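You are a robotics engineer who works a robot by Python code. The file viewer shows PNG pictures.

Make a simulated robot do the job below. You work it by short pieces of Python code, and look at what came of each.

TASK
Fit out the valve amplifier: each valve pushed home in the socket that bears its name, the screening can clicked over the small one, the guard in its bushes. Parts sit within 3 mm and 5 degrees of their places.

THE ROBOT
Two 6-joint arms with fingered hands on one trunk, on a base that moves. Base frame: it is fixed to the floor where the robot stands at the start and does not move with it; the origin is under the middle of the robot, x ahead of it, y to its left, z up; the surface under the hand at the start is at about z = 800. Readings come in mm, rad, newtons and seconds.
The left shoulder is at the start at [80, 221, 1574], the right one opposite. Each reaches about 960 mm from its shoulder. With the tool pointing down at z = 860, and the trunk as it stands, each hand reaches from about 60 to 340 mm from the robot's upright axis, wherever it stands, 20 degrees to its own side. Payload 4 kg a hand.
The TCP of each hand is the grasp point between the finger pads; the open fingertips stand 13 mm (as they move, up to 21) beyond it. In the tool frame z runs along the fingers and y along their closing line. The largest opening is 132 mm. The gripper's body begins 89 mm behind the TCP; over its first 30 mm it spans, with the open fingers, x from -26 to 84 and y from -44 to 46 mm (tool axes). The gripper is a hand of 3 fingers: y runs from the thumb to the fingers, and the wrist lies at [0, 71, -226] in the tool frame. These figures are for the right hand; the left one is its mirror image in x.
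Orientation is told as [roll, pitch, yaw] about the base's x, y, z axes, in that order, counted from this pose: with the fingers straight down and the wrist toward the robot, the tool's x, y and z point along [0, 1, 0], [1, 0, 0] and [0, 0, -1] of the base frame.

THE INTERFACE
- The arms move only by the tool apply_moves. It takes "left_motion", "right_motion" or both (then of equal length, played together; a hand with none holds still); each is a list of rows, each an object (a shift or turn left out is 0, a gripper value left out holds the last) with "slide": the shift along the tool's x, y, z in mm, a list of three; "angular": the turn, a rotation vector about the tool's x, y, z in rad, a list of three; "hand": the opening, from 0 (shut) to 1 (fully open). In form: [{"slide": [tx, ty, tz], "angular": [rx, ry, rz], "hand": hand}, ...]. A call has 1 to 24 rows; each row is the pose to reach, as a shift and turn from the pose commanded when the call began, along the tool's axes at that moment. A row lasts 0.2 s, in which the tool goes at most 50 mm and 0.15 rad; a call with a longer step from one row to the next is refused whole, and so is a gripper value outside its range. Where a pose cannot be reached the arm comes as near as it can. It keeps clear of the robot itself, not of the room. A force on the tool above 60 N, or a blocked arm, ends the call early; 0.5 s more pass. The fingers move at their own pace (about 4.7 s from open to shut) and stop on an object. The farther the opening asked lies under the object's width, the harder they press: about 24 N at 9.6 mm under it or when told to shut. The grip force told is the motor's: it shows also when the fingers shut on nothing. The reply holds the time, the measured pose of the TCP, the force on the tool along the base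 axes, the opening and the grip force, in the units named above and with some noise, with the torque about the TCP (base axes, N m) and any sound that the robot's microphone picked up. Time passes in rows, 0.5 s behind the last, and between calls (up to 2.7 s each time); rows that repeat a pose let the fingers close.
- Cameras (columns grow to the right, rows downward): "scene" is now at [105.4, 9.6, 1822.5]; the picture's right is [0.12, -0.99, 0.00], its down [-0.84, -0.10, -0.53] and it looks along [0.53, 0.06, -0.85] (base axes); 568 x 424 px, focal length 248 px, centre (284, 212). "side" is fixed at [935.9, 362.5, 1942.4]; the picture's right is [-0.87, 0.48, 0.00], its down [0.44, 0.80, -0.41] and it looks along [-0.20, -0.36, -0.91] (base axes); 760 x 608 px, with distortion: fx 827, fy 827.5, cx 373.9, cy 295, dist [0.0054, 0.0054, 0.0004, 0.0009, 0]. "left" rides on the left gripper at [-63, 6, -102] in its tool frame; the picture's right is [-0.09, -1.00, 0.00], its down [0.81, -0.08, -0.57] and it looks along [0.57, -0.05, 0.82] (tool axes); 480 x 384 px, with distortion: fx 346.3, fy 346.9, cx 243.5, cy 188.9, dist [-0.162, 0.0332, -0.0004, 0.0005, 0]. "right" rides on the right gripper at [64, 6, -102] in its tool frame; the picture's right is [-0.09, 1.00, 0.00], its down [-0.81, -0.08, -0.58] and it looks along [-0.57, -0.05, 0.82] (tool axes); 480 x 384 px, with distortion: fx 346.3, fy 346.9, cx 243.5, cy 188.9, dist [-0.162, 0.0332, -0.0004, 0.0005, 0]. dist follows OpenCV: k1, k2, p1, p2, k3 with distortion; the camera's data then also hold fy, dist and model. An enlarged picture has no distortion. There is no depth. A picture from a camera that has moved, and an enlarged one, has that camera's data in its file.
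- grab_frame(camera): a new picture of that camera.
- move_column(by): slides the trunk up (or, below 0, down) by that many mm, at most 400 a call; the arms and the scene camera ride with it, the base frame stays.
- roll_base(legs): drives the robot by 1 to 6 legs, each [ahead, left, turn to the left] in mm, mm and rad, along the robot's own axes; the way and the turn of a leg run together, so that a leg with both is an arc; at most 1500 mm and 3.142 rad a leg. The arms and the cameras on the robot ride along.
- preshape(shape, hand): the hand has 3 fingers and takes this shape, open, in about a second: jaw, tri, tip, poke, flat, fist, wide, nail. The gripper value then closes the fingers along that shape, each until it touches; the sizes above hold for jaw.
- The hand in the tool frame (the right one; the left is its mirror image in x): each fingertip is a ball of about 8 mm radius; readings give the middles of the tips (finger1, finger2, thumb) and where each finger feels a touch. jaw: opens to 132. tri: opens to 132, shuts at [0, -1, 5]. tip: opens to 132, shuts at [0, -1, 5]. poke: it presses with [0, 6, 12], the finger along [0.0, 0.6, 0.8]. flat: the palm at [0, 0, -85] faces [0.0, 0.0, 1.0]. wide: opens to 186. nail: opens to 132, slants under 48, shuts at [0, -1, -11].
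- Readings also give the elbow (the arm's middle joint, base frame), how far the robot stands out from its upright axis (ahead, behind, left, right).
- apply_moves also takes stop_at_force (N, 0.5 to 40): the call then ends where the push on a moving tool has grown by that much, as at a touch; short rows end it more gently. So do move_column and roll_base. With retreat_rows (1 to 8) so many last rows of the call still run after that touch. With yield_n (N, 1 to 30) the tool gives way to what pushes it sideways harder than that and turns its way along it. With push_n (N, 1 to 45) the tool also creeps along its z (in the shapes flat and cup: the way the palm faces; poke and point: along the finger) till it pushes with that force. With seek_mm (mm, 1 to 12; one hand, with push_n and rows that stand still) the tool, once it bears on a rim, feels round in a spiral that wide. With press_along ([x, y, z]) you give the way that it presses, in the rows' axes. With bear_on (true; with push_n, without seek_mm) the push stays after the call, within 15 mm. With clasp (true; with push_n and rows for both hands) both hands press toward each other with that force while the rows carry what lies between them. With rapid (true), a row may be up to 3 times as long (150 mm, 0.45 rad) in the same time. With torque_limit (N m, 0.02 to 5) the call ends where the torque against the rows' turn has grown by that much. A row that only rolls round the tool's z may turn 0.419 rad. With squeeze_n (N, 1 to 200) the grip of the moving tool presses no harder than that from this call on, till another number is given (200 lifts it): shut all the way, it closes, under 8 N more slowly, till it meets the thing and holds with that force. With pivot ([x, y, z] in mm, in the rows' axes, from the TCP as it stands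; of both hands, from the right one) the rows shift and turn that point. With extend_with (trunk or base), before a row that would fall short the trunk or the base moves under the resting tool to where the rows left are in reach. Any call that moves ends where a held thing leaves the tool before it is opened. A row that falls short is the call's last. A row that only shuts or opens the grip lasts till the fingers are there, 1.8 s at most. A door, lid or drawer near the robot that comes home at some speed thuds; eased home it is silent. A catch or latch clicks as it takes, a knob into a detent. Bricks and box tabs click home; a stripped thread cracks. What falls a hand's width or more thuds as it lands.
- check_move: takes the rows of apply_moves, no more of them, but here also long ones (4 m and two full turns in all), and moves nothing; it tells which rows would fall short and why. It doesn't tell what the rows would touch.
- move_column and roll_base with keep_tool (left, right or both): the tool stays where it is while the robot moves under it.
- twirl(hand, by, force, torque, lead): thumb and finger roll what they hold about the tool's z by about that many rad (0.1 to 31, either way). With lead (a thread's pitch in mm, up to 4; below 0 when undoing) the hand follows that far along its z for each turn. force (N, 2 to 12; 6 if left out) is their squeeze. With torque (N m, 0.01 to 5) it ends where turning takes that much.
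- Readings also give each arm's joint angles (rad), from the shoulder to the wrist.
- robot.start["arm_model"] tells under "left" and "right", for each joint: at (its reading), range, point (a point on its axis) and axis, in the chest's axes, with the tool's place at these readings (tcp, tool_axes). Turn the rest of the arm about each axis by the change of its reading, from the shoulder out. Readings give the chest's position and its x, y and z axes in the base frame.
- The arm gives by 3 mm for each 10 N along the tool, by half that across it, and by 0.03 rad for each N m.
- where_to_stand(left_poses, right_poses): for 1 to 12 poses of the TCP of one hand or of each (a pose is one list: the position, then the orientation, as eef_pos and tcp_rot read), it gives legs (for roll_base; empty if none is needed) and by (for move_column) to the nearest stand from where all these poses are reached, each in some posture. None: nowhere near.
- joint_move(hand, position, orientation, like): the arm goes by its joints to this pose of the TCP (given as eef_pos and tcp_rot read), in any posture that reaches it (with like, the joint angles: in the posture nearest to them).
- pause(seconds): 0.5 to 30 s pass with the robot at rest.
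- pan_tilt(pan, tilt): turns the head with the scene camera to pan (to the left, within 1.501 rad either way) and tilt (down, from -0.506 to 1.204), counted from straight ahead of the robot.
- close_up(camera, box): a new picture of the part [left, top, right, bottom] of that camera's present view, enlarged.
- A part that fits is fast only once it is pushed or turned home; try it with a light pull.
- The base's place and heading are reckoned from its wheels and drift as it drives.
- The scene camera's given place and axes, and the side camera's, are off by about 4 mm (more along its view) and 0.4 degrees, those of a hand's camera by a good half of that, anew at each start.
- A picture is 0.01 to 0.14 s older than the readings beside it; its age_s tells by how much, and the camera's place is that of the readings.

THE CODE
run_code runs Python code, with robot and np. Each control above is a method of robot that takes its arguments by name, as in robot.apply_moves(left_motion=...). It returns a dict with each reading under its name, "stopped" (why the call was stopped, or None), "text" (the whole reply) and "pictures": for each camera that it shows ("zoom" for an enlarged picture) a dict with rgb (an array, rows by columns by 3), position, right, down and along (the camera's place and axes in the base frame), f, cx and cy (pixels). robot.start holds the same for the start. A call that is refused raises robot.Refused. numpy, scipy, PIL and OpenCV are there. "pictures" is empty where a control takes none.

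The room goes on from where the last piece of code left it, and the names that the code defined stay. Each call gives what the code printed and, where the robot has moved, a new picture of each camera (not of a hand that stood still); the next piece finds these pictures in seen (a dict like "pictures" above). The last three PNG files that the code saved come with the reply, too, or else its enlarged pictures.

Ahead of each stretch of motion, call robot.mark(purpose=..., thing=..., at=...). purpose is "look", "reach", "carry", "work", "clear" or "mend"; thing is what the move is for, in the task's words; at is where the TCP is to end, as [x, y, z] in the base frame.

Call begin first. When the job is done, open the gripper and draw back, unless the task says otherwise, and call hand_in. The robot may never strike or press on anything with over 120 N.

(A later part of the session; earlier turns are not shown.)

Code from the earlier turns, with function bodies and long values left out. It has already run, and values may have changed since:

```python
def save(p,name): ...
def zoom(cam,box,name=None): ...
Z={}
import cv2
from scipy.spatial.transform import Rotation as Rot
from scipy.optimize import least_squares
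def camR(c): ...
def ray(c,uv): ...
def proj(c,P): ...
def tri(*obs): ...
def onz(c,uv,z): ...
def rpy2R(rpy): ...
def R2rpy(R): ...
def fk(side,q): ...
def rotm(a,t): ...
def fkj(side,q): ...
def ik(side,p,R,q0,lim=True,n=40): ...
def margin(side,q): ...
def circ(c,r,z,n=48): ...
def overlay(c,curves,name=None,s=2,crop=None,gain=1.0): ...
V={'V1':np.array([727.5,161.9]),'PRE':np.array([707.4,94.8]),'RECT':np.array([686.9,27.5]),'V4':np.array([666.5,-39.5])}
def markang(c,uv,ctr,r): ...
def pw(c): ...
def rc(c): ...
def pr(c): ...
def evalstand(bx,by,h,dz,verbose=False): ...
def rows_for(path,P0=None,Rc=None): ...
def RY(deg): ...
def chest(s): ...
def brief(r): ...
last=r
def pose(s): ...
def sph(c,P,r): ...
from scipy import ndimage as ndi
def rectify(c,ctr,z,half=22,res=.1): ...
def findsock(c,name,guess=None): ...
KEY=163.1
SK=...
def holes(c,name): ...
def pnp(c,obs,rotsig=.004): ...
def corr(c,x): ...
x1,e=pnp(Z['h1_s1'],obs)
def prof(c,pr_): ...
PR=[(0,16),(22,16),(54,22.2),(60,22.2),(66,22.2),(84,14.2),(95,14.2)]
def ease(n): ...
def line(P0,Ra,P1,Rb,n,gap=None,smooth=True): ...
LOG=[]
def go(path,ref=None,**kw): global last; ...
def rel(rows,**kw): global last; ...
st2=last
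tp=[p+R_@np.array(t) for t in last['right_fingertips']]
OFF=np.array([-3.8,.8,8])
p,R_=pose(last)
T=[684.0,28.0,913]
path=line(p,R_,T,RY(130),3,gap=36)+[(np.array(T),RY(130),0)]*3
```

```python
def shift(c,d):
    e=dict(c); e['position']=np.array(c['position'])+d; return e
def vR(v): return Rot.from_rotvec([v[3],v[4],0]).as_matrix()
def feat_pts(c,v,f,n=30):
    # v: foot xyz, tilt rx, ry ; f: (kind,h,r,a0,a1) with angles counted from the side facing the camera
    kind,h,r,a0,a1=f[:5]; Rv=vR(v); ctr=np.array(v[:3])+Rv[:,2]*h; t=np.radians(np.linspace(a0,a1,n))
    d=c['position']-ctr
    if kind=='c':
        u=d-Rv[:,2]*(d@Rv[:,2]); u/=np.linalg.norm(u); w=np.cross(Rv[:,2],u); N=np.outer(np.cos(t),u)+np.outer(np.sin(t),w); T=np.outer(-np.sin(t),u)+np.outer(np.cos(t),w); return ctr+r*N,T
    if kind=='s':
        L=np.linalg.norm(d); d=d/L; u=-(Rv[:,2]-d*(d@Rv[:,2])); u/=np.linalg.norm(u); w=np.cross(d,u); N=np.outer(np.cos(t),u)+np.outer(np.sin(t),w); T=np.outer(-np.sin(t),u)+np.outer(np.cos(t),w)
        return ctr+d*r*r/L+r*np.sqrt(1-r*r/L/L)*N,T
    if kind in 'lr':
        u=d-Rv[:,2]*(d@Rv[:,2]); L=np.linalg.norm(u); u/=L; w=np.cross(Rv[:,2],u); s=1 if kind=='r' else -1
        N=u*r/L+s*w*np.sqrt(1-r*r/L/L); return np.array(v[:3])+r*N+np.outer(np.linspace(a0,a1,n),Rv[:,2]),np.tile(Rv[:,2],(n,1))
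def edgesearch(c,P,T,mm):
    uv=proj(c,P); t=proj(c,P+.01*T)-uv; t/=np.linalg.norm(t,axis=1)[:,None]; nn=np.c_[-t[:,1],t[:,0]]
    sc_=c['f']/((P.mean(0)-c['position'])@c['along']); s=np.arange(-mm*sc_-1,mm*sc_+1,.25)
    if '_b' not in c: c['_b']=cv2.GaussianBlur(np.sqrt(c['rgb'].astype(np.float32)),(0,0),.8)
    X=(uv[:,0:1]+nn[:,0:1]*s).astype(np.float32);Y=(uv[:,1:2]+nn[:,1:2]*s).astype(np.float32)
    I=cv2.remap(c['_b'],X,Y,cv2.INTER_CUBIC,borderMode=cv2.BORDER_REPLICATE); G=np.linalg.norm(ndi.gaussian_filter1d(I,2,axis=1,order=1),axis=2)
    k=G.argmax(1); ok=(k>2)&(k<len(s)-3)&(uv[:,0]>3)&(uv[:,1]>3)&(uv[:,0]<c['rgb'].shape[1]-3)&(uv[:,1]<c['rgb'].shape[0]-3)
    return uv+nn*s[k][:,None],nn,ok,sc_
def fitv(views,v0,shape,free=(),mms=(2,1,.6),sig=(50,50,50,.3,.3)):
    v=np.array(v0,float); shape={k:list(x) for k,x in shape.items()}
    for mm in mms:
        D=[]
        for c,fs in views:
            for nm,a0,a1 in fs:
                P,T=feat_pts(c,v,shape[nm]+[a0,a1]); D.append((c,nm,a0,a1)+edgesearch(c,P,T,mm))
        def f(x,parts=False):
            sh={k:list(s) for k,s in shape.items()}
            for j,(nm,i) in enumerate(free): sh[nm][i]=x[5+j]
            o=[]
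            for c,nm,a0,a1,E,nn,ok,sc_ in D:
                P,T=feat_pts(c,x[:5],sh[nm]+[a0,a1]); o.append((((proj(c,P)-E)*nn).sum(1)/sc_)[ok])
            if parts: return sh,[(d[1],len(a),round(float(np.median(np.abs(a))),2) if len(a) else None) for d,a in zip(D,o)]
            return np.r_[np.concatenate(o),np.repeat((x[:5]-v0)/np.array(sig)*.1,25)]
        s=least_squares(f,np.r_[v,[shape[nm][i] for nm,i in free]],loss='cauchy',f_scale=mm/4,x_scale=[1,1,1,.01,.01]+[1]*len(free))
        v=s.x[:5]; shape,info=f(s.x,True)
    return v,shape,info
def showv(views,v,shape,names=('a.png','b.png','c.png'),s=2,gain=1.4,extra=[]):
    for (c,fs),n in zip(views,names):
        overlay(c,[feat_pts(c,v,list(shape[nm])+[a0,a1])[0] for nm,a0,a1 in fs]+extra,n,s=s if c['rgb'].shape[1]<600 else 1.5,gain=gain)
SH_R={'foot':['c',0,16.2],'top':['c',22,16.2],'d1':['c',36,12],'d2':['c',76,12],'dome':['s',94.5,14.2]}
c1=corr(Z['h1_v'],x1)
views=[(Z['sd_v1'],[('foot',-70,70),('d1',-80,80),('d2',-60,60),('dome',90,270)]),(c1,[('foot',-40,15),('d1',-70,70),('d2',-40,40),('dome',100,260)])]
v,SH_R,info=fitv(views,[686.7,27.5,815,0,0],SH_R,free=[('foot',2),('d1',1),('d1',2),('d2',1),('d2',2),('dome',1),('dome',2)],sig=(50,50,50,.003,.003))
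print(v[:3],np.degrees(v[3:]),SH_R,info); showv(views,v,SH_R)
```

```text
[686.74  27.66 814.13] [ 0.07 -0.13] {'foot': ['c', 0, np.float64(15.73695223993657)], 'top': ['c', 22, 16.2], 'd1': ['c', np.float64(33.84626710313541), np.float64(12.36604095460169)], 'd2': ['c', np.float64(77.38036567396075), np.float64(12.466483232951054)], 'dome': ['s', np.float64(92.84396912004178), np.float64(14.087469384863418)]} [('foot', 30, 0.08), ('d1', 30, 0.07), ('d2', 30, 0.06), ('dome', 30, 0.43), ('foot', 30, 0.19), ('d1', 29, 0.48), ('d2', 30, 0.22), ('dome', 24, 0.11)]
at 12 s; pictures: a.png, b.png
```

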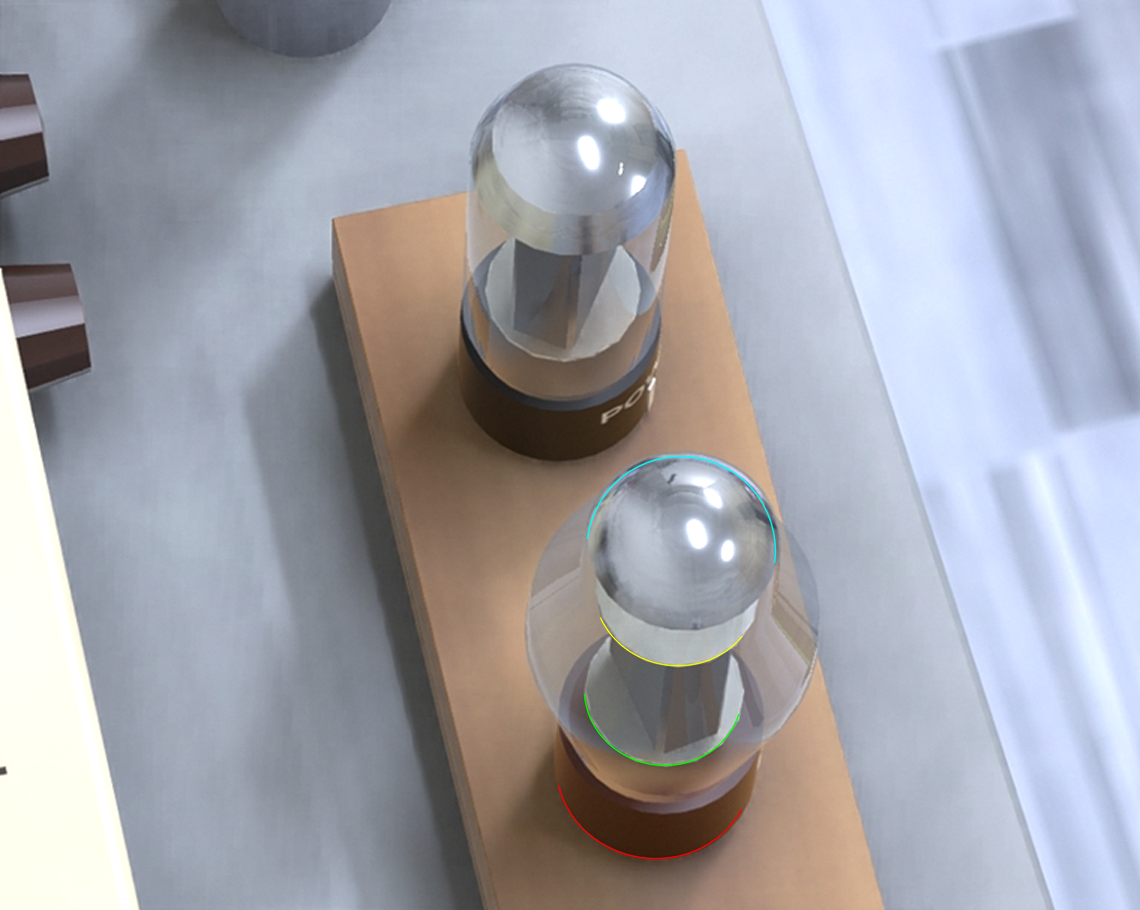

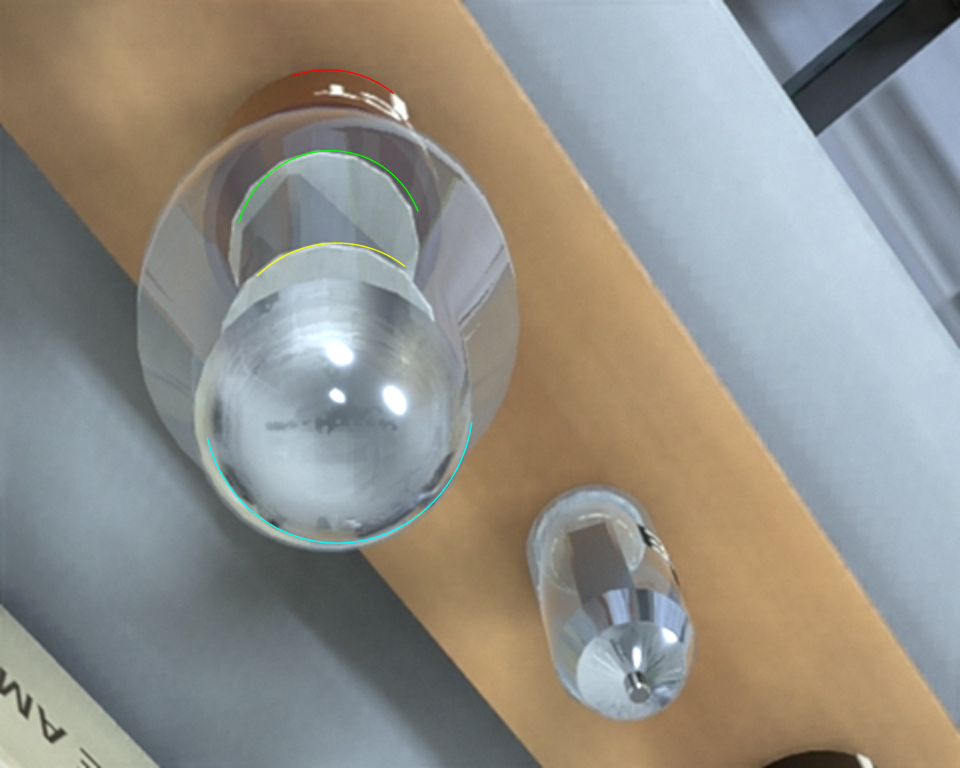

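```python
Z['h3_s1']=zoom('right',[5,175,90,243]); Z['h3_s2']=zoom('right',[95,240,190,316]); st3=last
def holesB(c,name): return holes(shift(c,-np.array([-5.5,3,8])),name)
HV=[(Z['h1_s1'],holesB(Z['h1_s1'],'PRE')+holesB(Z['h1_s2'],'P1')+holesB(Z['h1_s3'],'RECT')),
    (Z['h2_s1'],holesB(Z['h2_s1'],'P1')+holesB(Z['h2_s2'],'RECT')),
    (Z['h3_s1'],holesB(Z['h3_s1'],'P1')+holesB(Z['h3_s2'],'RECT'))]
HV=[h for h in HV if len(h[1])]; print([len(h[1]) for h in HV])
SDO=holes(Z['sd_s1'],'P2')+holes(Z['sd_s1'],'PRE')+holes(Z['sd_s2'],'P1')+holes(Z['sd_s2'],'RECT')
p2,R2=pose(st2); tp2=[p2+R2@np.array(t) for t in st2['right_fingertips']]
TIPH=[(Z['h2'],tp2[0],proj(Z['h2'],tp2[0])+[3,8]),(Z['h2'],tp2[1],proj(Z['h2'],tp2[1])+[1,1]),(Z['h2'],tp2[2],proj(Z['h2'],tp2[2])+[6,2])]
TIPS=[(Z['sd_h2'],t,proj(Z['sd_h2'],t-OFF)+d) for t,d in zip(tp2,([1,-2],[1,-2],[2,0]))]
W0=np.array([800,-60,860.5])
def W2B(P,x=None):
    x=CAL if x is None else x
    return (np.array(P)-W0)@Rot.from_euler('z',x[3]).as_matrix().T*(1+x[4])+W0+x[:3]
def hcam(c,x=None,e=np.zeros(6)):
    x=CAL if x is None else x; M=camR(c); return corr(c,np.r_[M.T@x[5:8],M.T@x[8:11]]+e)
def scam(c,x=None):
    x=CAL if x is None else x; return corr(c,x[11:17])
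def nres(c,P,U):
    q=(P-c['position'])@camR(c).T; return ((q[:,:2]/q[:,2:]-U)*q[:,2:]).ravel()
def calib():
    global CAL
    def f(x):
        o=[]
        for i,(c,ob) in enumerate(HV):
            e=x[17+6*i:23+6*i]; o+= [nres(hcam(c,x,e),W2B([a[0] for a in ob],x),np.array([a[1] for a in ob]))/.12,e[:3]/.3,e[3:]/.001]
        o.append(nres(scam(Z['sd_s1'],x),W2B([a[0] for a in SDO],x),np.array([a[1] for a in SDO]))/.1)
        for c,P,uv in TIPH: o.append((proj(hcam(c,x),P)-uv)/c['f']*125/.7)
        for c,P,uv in TIPS: o.append((proj(scam(c,x),P)-uv)/c['f']*1100/.7)
        o+=[x[5:8]/np.array([1.5,1.5,3]),x[8:11]/.003,x[11:14]/7,x[14:17]/.006,[x[4]/.01]]
        return np.concatenate(o)
    n=len(HV); s=least_squares(f,np.zeros(17+6*n),x_scale=[1,1,1,.003,.003]+([1]*3+[.003]*3)*(2+n)); CAL=s.x
    print('amp',CAL[:3],np.degrees(CAL[3]),CAL[4],'hand',CAL[5:8],np.degrees(CAL[8:11]),'side',CAL[11:14],np.degrees(CAL[14:17]),'cost',s.cost,len(s.fun))
calib()
for k in SK: print(k,W2B(SK[k]))
views=[(scam(Z['sd_h2']),[('foot',-70,70),('d1',-80,80),('d2',-60,60)]),(hcam(Z['h2']),[('d1',-70,70),('d2',-40,40),('dome',100,260)])]
v2,SH_R,info=fitv(views,[683,29.5,822,0,0],SH_R,free=[('d1',1),('d1',2),('d2',1),('d2',2),('dome',1),('dome',2)],sig=(50,50,50,.003,.003)); print(v2[:3],np.degrees(v2[3:]),info,SH_R)
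views=[(scam(Z['sd_h3']),[('foot',-70,70),('d1',-80,50),('d2',-60,30)]),(hcam(Z['h3']),[('foot',-60,20),('d1',-70,70),('d2',-40,40),('dome',100,260)])]
v3,_,info=fitv(views,v2+[3,-2,0,-.022,-.033],SH_R); print(v3[:3],np.degrees(v3[3:]),info); showv(views,v3,SH_R)
```

```text
[25, 13, 5]
amp [-4.47  1.5   8.22] -0.18441277759534005 -0.006564816048388295 hand [-0.91 -0.96 -3.5 ] [-0.28 -0.01 -0.06] side [-1.9  -2.28  0.94] [ 0.03  0.11 -0.18] cost 30.155481438146573 195
RECT [824.33  23.1  868.72]
P1 [806.18 -36.   868.72]
PRE [789.57 -89.87 864.25]
P2 [ 772.74 -144.6   868.72]
[683.46  29.22 824.05] [0.11 0.05] [('foot', 30, 0.05), ('d1', 30, 0.09), ('d2', 30, 0.09), ('d1', 30, 0.36), ('d2', 30, 0.12), ('dome', 30, 0.15)] {'foot': ['c', 0, np.float64(15.73695223993657)], 'top': ['c', 22, 16.2], 'd1': ['c', np.float64(33.93522799015985), np.float64(12.434403357134501)], 'd2': ['c', np.float64(76.59420305129795), np.float64(12.39448547298601)], 'dome': ['s', np.float64(93.3803199771638), np.float64(13.312721240053511)]}
[686.23  26.13 823.58] [-1.63 -1.63] [('foot', 30, 0.13), ('d1', 30, 0.16), ('d2', 30, 0.17), ('foot', 29, 0.19), ('d1', 30, 0.36), ('d2', 30, 0.11), ('dome', 29, 0.12)]
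at 12 s; pictures: a.png, b.png
```

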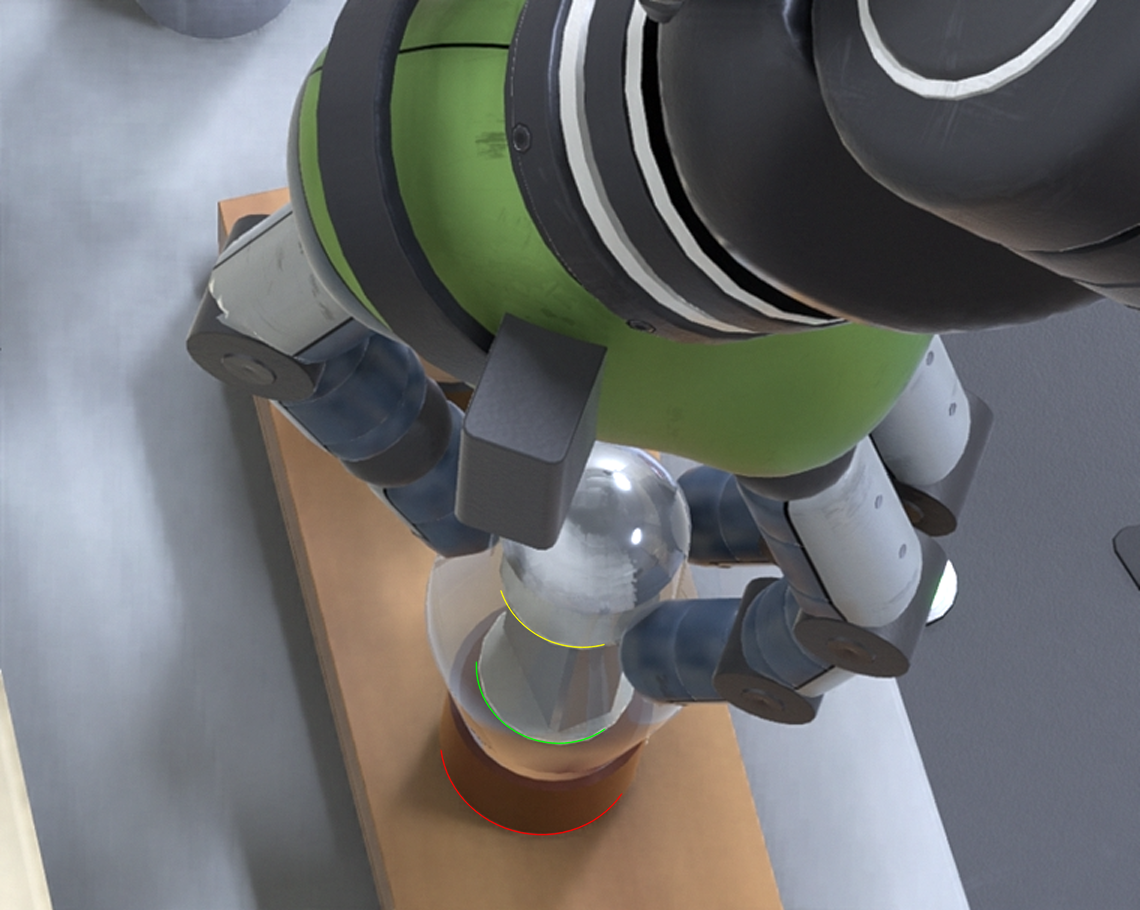

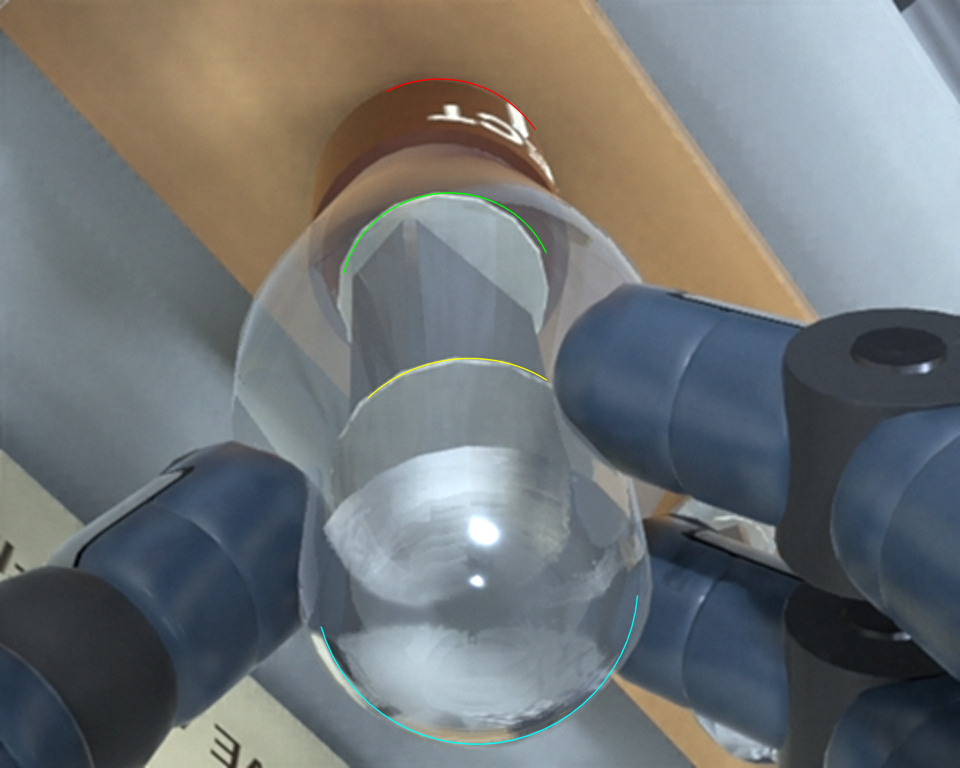

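```python
def markang2(c,uv,v,r):
    o,d=ray(c,uv); Rv=vR(v); o=Rv.T@(o-v[:3]); d=Rv.T@d; a=d[0]**2+d[1]**2; b=2*o[:2]@d[:2]; cc=o[:2]@o[:2]-r*r
    t=(-b-np.sqrt(max(b*b-4*a*cc,0)))/2/a; P=o+t*d; return float(np.degrees(np.arctan2(P[1],P[0]))%360),float(P[2])
ma,mh=markang2(hcam(Z['h3']),(258.5,58),v3,15.9); print(ma,mh)
KEYB=KEY+np.degrees(CAL[3])
def place(v,ang,foot,ang2,s=None):
    p,R_=pose(last if s is None else s); D=Rot.from_euler('z',np.radians(ang2-ang)).as_matrix()@vR(v).T
    return np.array(foot)+D@(p-v[:3]),D@R_
from scipy.interpolate import CubicSpline
def bez(Ps,Ra,Rb,n,gap=None):
    Ps=[np.array(a,float) for a in Ps]; rv=Rot.from_matrix(Rb@Ra.T).as_rotvec(); out=[]
    for s in ease(n):
        Q=Ps
        while len(Q)>1: Q=[a+(b-a)*s for a,b in zip(Q[:-1],Q[1:])]
        out.append((Q[0],Rot.from_rotvec(rv*s).as_matrix()@Ra,gap))
    return out
p,R_=pose(last)
Pa,Ra=place(v3,ma,v3[:3]+[0,0,4],ma); Pb,Rb=place(v3,ma,v3[:3]+[0,0,22],ma)
Pc,Rc=place(v3,ma,W2B(SK['RECT'])+[0,0,26],KEYB); print(Pc,np.degrees(R2rpy(Rc)))
robot.mark(purpose='carry',thing='RECT valve',at=Pc.tolist())
r=go(line(p,R_,Pa,Ra,2,smooth=False)+line(Pa,Ra,Pb,Rb,4,smooth=False),stop_at_force=3.5)
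if r['stopped'] is None and r['right_contact_force'][2]>-2.2:
    p,R_=pose(last)
    go(bez([p,p+[0,0,60],Pc+[-60,0,15],Pc],R_,Rc,10))
Z['h4']=zoom('right',[160,20,340,164],'a.png'); Z['sd_h4']=zoom('side',[260,320,386,421],'b.png')
```

```text
175.7007832513501 5.245666565944617
[824.46  22.28 983.89] [  0.02  -2.41 117.56]
t 13.6 stopped: None | pos [686.9, 22.5, 933.5] rot [  0.23  -2.06 130.35] | F [0.3, -0.1, -0.8] M [0.02, 0.0, -0.03] | gap 23.0 grip 20.0 
  tips [[11.4, 17.4, 5.0], [-12.1, 18.4, 5.3], [0.1, -19.9, 3.3]] q [-0.855, 0.017, 0.0, 1.557, -0.656, -1.662, -1.456]
  > right_touch: [[7.0, 15.6, 10.1], [-7.2, 14.8, 6.6], [-1.6, -12.7, 3.1]]
  > right joints allow a turn about the tool's z of: [0.524, -1.396]
t 16.1 stopped: None | pos [823.9, 23.9, 983.8] rot [  0.34  -2.52 117.63] | F [-0.3, 0.2, -1.2] M [0.03, -0.01, -0.01] | gap 22.9 grip 19.8 
  tips [[11.4, 17.4, 5.0], [-12.1, 18.4, 5.3], [0.1, -19.9, 3.3]] q [-0.637, 0.332, 0.0, 1.299, -0.653, -1.712, -1.487]
  > right_touch: [[7.0, 15.1, 9.0], [-8.0, 14.9, 7.3], [-1.2, -12.6, 4.5]]
  > right joints allow a turn about the tool's z of: [0.524, -1.396]
at 16 s; pictures: scene, right, side, a.png, b.png
```

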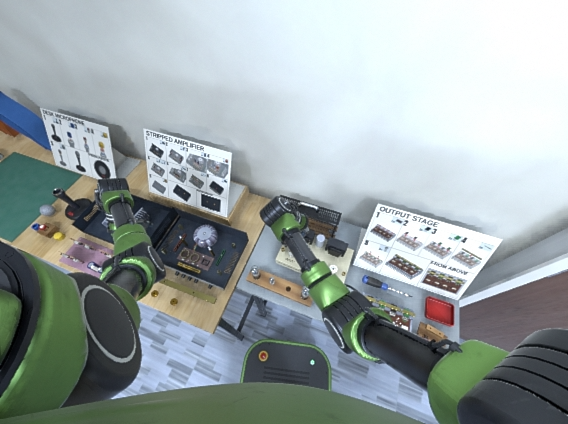

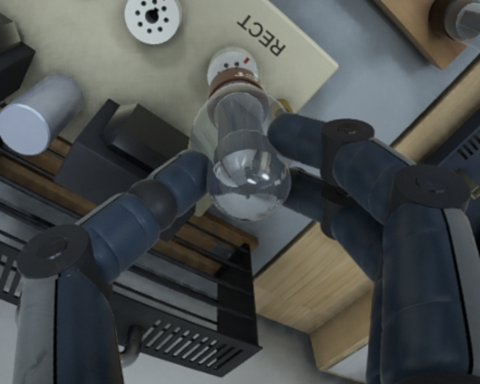

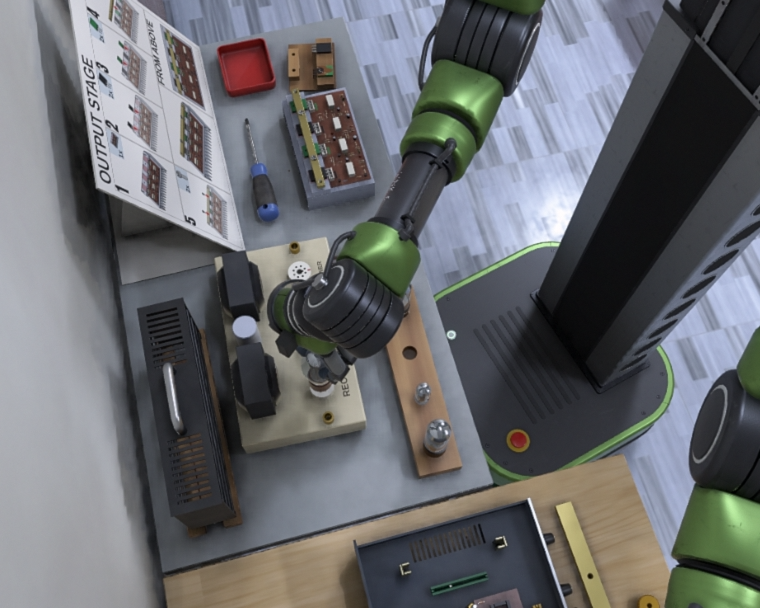

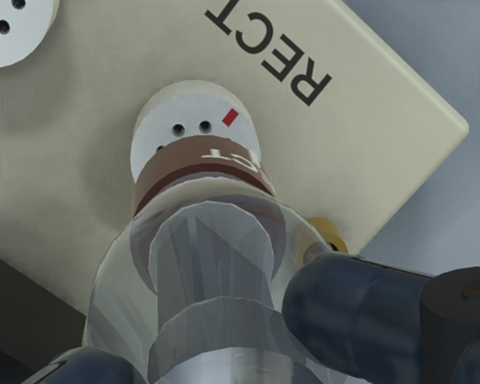

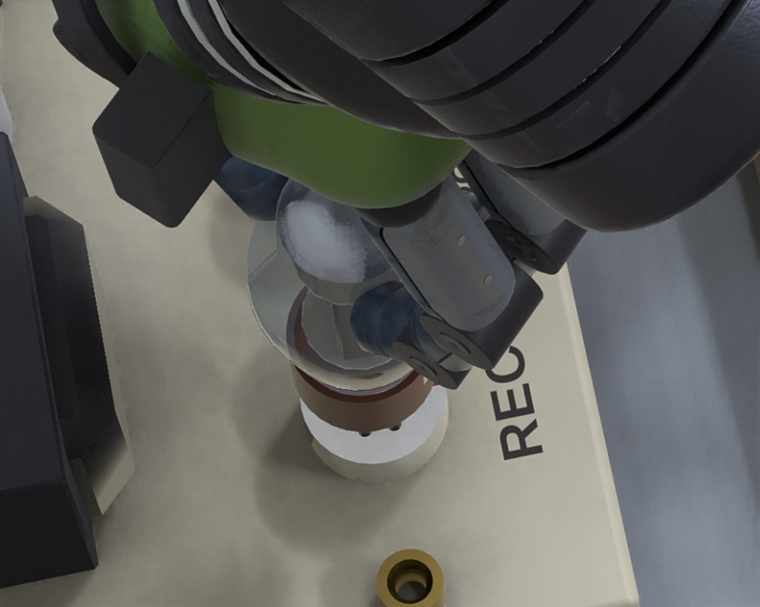

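```python
st4=last
Z['h4_s']=zoom('right',[110,0,200,72]); Z['h4b']=zoom('right',[140,50,360,226]); Z['h4m']=zoom('right',[195,40,275,104])
def holesB(c,name): 
    d=hcam(c); d=shift(d,-(W2B(SK[name])-SK[name])); return holes(d,name)
ob=holesB(Z['h4_s'],'P1'); print(len(ob))
def manual(c,name,items):
    per,off,r=(36,0,6.017) if name=='PRE' else (45,22.5,8.78); out=[]
    for uv in items:
        d=onz(hcam(c),uv,W2B(SK[name])[2])-W2B(SK[name]); a=np.radians(np.round((np.degrees(np.arctan2(d[1],d[0]))-KEY-off)/per)*per+off+KEY)
        out.append((SK[name]+[r*np.cos(a),r*np.sin(a),0],np.array([(uv[0]-c['cx'])/c['f'],(uv[1]-c['cy'])/c['f']])))
    return out
HV.append((Z['h4'],ob+manual(Z['h4'],'RECT',[(178.5,129.5),(205,127)]))); calib(); print(CAL[-6:-3],np.degrees(CAL[-3:]))
def hnow(c): return hcam(c,e=CAL[-6:])
views=[(scam(Z['sd_h4']),[('foot',-70,70),('d1',-80,20),('d2',-60,10)]),(hnow(Z['h4b']),[('d1',-70,70),('d2',-40,40),('dome',100,260)]),(hnow(Z['h4m']),[('foot',-35,70)])]
v4,_,info=fitv(views,[824.3,23.5,894.7,0,0],SH_R); print(v4[:3],np.degrees(v4[3:]),info,W2B(SK['RECT'])); showv(views,v4,SH_R,gain=1.1,extra=[circ(W2B(SK['RECT']),16.5,W2B(SK['RECT'])[2])])
```

```text
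8
amp [-3.95  0.29  6.89] -0.24407331392031173 9.196306221362184e-06 hand [-0.81 -0.78 -4.2 ] [-0.11 -0.06  0.13] side [-0.76 -0.25  6.34] [-0.01  0.08 -0.24] cost 39.418750687748556 221
[-0.29  0.26  0.24] [ 0.05  0.03 -0.05]
[826.17  24.18 895.35] [-0.69 -0.62] [('foot', 30, 0.09), ('d1', 30, 0.06), ('d2', 30, 0.17), ('d1', 30, 0.05), ('d2', 30, 0.15), ('dome', 30, 0.39), ('foot', 30, 0.08)] [825.13  22.4  867.39]
at 16 s; pictures: a.png, b.png, c.png
```

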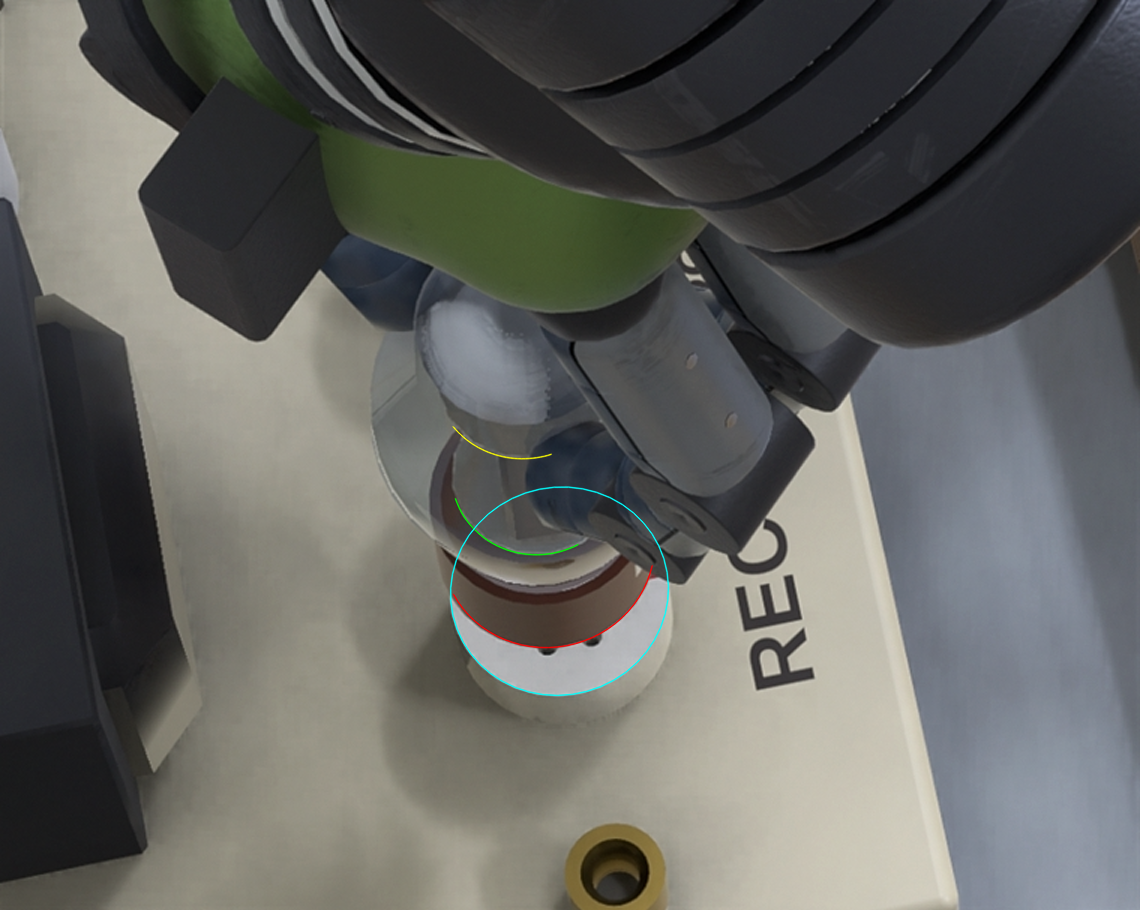

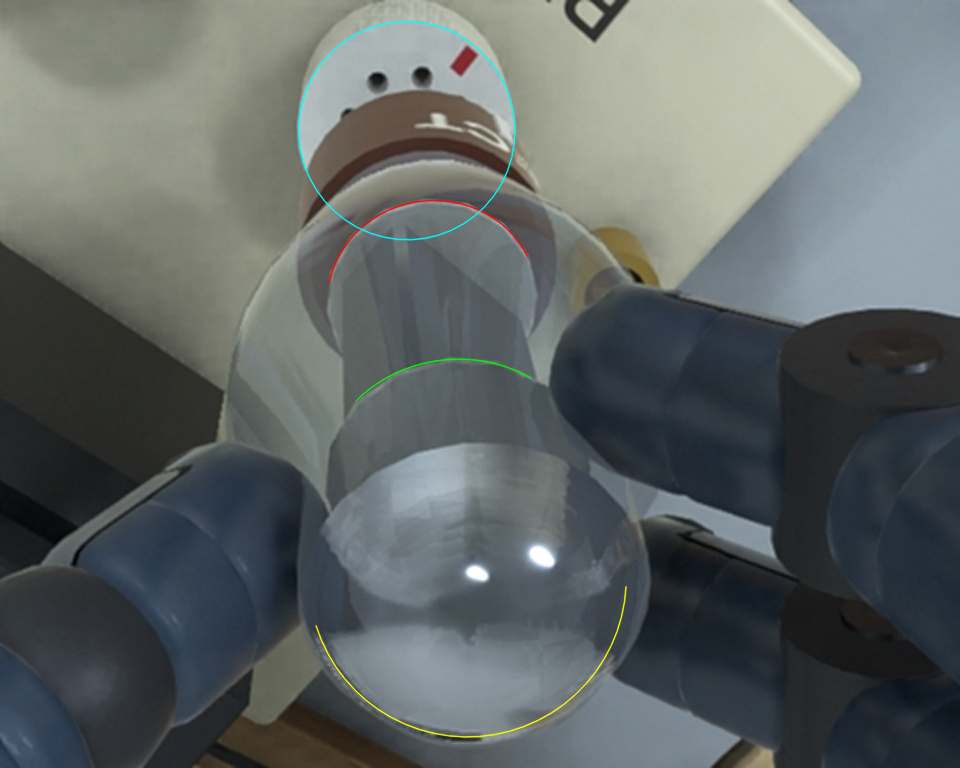

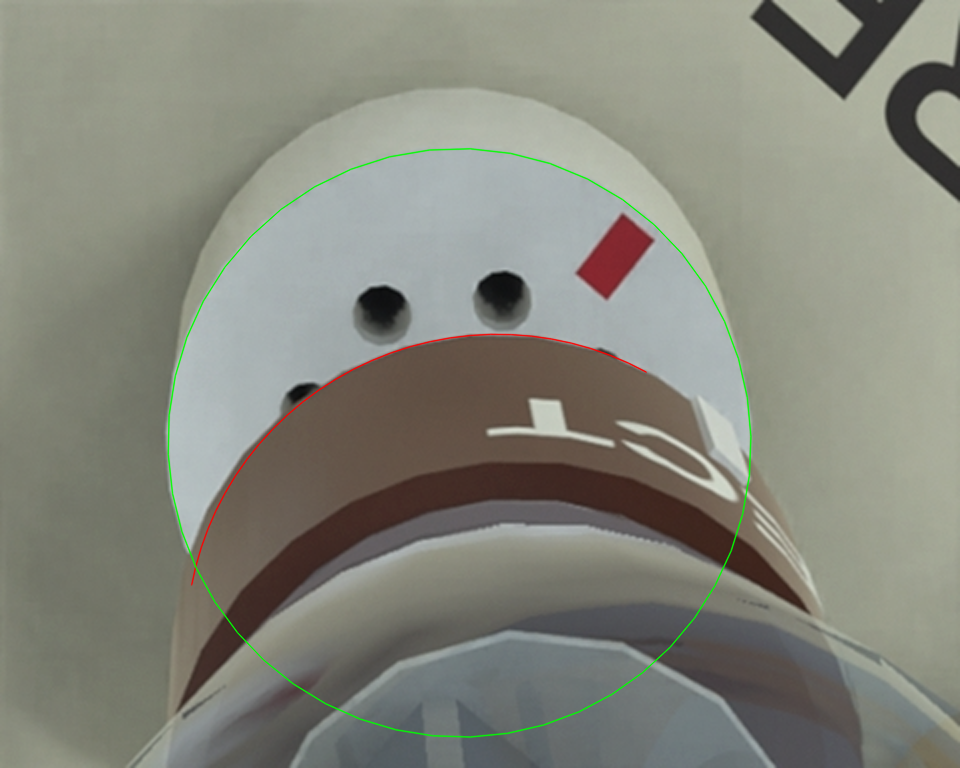

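```python
for r_ in (15.9,16.3,16.6): print(r_,markang2(hnow(Z['h4m']),(361.75,216.25),v4,r_))
def polar(c,uv,v,h):
    o,d=ray(c,uv); Rv=vR(v); o=Rv.T@(o-v[:3]); d=Rv.T@d; P=o+d*(h-o[2])/d[2]; return round(float(np.degrees(np.arctan2(P[1],P[0]))%360),1),round(float(np.hypot(P[0],P[1])),2)
for uv in [(398,663),(510,632),(625,644),(722,697)]: print(polar(hnow(Z['h4m']),np.array(uv)/2-.25,v4,33.9))
print(markang2(hnow(Z['h4m']),(546/2,400/2),v4,15.9), KEY+np.degrees(CAL[3]))
```

```text
15.9 (156.57652152216843, 1.3681908418369915)
16.3 (159.33152184076346, 4.248656786881185)
16.6 (161.16945114534857, 6.25531653487181)
(227.9, 12.4)
(205.2, 12.4)
(182.5, 12.48)
(160.4, 12.54)
(194.6154687492243, 11.761717761690448) 162.85592668607967
at 16 s; pictures: none, as the robot has not moved
```

```python
KEYB=KEY+np.degrees(CAL[3]); p,R_=pose(last)
Pc,Rc=place(v4,160.2,W2B(SK['RECT'])+[0,0,17],KEYB); print(Pc,np.degrees(R2rpy(Rc)))
robot.mark(purpose='carry',thing='RECT valve',at=Pc.tolist())
go(line(p,R_,Pc,Rc,3),stop_at_force=4)
def regnow(socks):
    ob=[]; c0=robot.grab_frame(camera='right')['pictures']['right']
    for n in socks:
        uv=proj(hcam(c0),circ(W2B(SK[n]),18,W2B(SK[n])[2])); lo=np.maximum(uv.min(0),0); hi=np.minimum(uv.max(0),[479,383])
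        if (hi-lo).min()<15: continue
        z=zoom('right',[int(lo[0]),int(lo[1]),int(hi[0]),int(hi[1])]); ob+=holesB(z,n)
    if not ob: print('no socket seen'); return np.zeros(6)
    P=W2B([a[0] for a in ob]); U=np.array([a[1] for a in ob])
    s=least_squares(lambda e:np.r_[nres(hcam(c0,e=e),P,U)/.12,e[:3]/.3,e[3:]/.001],np.zeros(6),x_scale=[1,1,1,.003,.003,.003])
    print('reg',len(ob),s.x[:3],np.degrees(s.x[3:]),round(s.cost,1)); REG.append((c0,ob)); return s.x
REG=[]
def measR(v0):
    e=regnow(['P1']); a=scam(zoom('side',[260,320,386,421])); b=hcam(zoom('right',[140,50,360,226]),e=e); c=hcam(zoom('right',[195,45,275,109]),e=e)
    views=[(a,[('foot',-70,70),('d1',-80,20),('d2',-60,10)]),(c,[('foot',-35,70)]),(b,[('d1',-70,70),('d2',-40,40)])]
    v,_,info=fitv(views,v0,SH_R); print('foot-socket',v[:3]-W2B(SK['RECT']),'tilt',np.degrees(v[3:]),info); showv(views[:2],v,SH_R,gain=1.1); return v,views
v5,vw=measR(np.r_[W2B(SK['RECT'])+[0,0,17],0,0])
```

```text
[823.88  21.   972.85] [  0.58  -3.42 120.27]
t 17.2 stopped: None | pos [825.1, 21.0, 974.3] rot [  0.    -3.38 119.92] | F [-0.1, -0.3, 0.1] M [-0.03, -0.02, -0.01] | gap 22.9 grip 20.3 
  tips [[11.4, 17.4, 5.0], [-12.1, 18.4, 5.3], [0.1, -19.9, 3.3]] q [-0.627, 0.318, 0.0, 1.29, -0.639, -1.658, -1.51]
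  > right_touch: [[6.6, 15.1, 8.7], [-7.6, 15.5, 8.2], [-1.4, -13.0, 3.3]]
  > right joints allow a turn about the tool's z of: [0.698, -1.396]
reg 6 [0.76 0.02 0.14] [ 0.   -0.11  0.01] 5.1
foot-socket [ 1.26  0.35 17.53] tilt [-0.02 -0.71] [('foot', 30, 0.07), ('d1', 30, 0.08), ('d2', 30, 0.21), ('foot', 30, 0.08), ('d1', 30, 0.08), ('d2', 30, 0.09)]
at 17 s; pictures: scene, right, side, a.png, b.png
```

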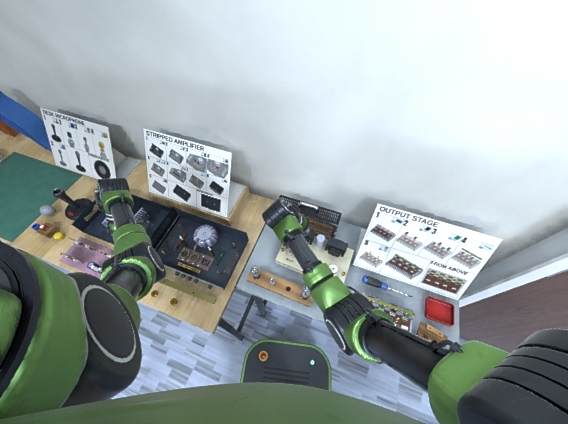

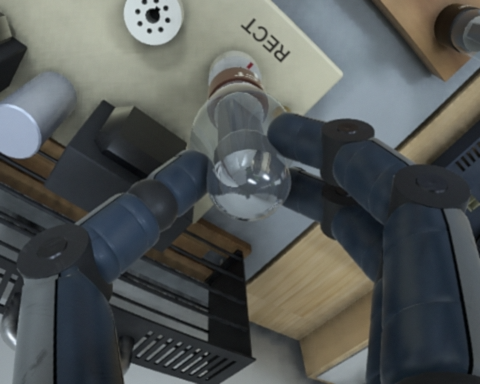

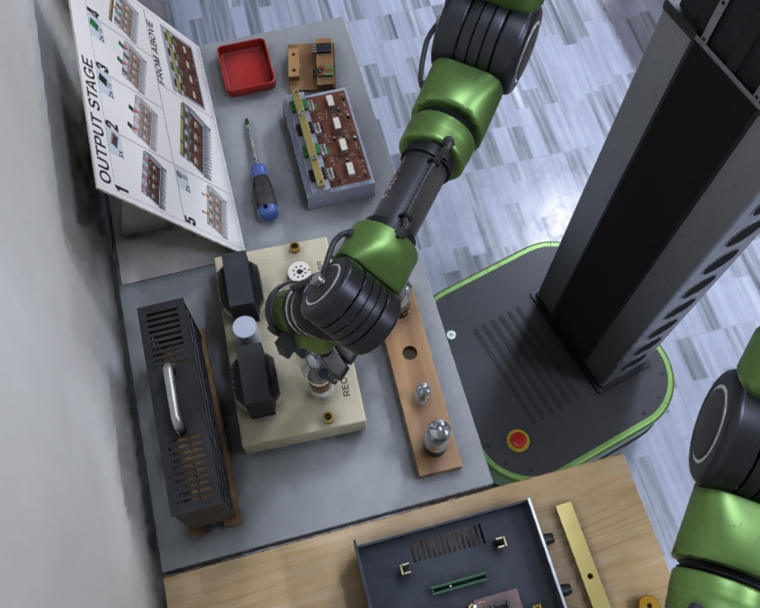

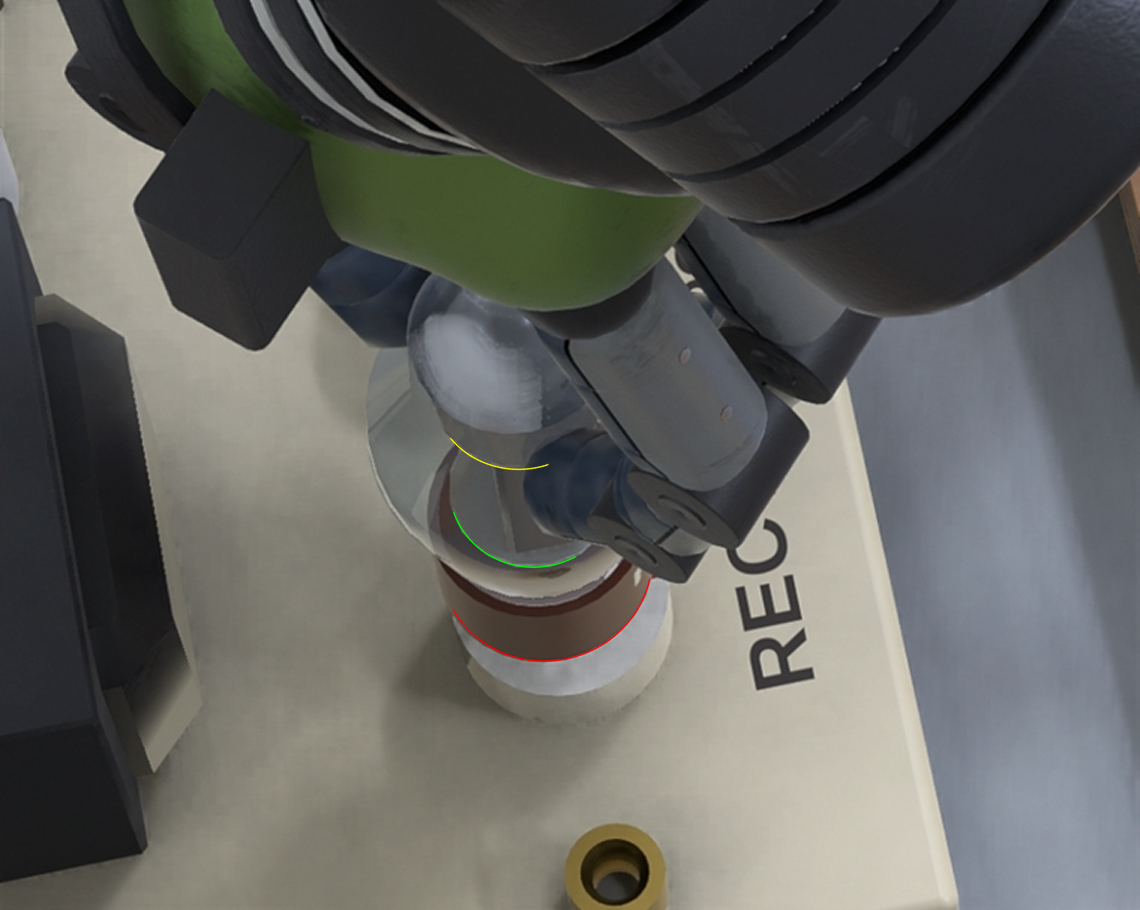

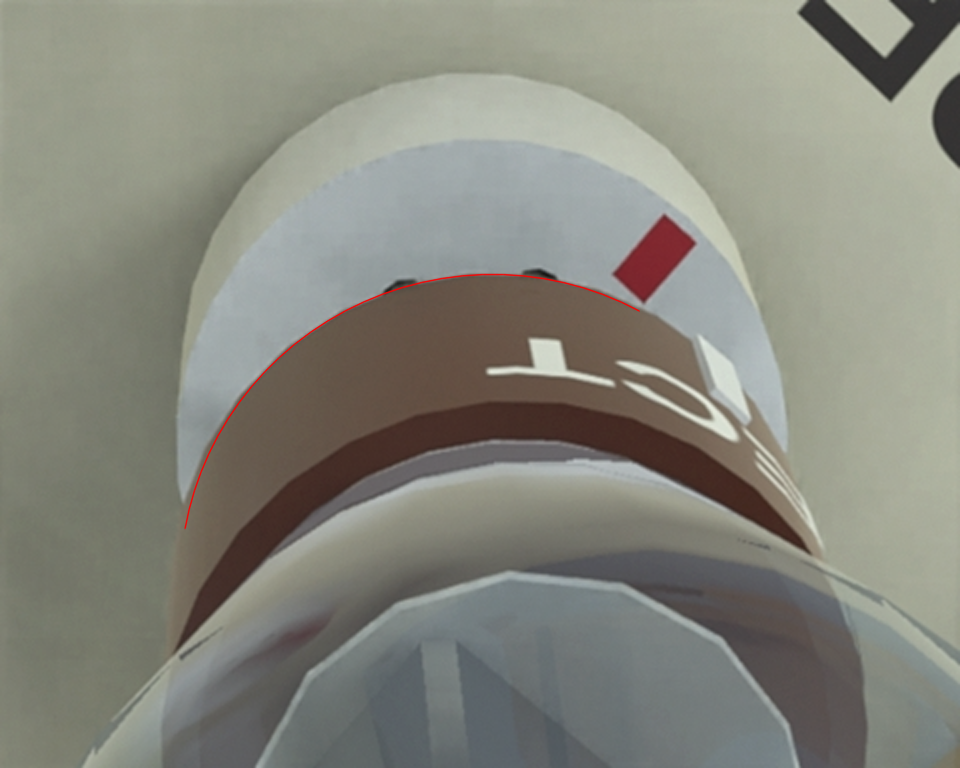

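```python
print([polar(vw[1][0],np.array(uv)/2-.25,v5,33.9) for uv in [(397,603),(508,571),(623,583),(721,636)]])
p,R_=pose(last); d=np.array([-1.3,-.35,0])
robot.mark(purpose='work',thing='RECT valve',at=(p+d+[0,0,-17.5]).tolist())
go([(p+d+[0,0,-z],R_) for z in (1,2.5,4,5.5,7,8.5,10,11.5,13,14.5,16,17.5,19)],stop_at_force=5)
v6,vw=measR(np.r_[v5[:3]+pose(last)[0]-p,v5[3:]])
```

```text
[(229.8, 12.41), (207.3, 12.49), (184.9, 12.57), (162.9, 12.64)]
t 20.9 stopped: stopped in row 13 (right hand): the force on the tool changed by as much as was asked; the commanded pose now lies on the row's line, as far along as the tool got | pos [823.9, 21.3, 955.4] rot [  0.11  -3.38 119.92] | F [-0.5, 0.2, 0.0] M [-0.02, 0.03, -0.02] | gap 23.0 grip 20.1 
  tips [[11.9, 16.0, 4.8], [-12.1, 17.7, 5.3], [0.1, -19.9, 3.3]] q [-0.627, 0.323, 0.0, 1.232, -0.635, -1.616, -1.48]
  > right_touch: [[7.0, 15.2, 9.4], [-8.2, 14.9, 7.7], [-1.0, -12.9, 4.2]]
  > right joints allow a turn about the tool's z of: [0.873, -1.396]
  > heard: snap
  > stopped in row 13 (right hand): the force on the tool changed by as much as was asked; the commanded pose now lies on the row's line, as far along as the tool got
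reg 8 [0.4  0.17 0.16] [ 0.02 -0.05  0.01] 2.3
foot-socket [-0.15 -0.05 -0.75] tilt [0.18 0.02] [('foot', 30, 0.58), ('d1', 30, 0.04), ('d2', 30, 0.09), ('foot', 30, 0.15), ('d1', 30, 0.03), ('d2', 30, 0.1)]
at 21 s; pictures: scene, right, side, a.png, b.png
```

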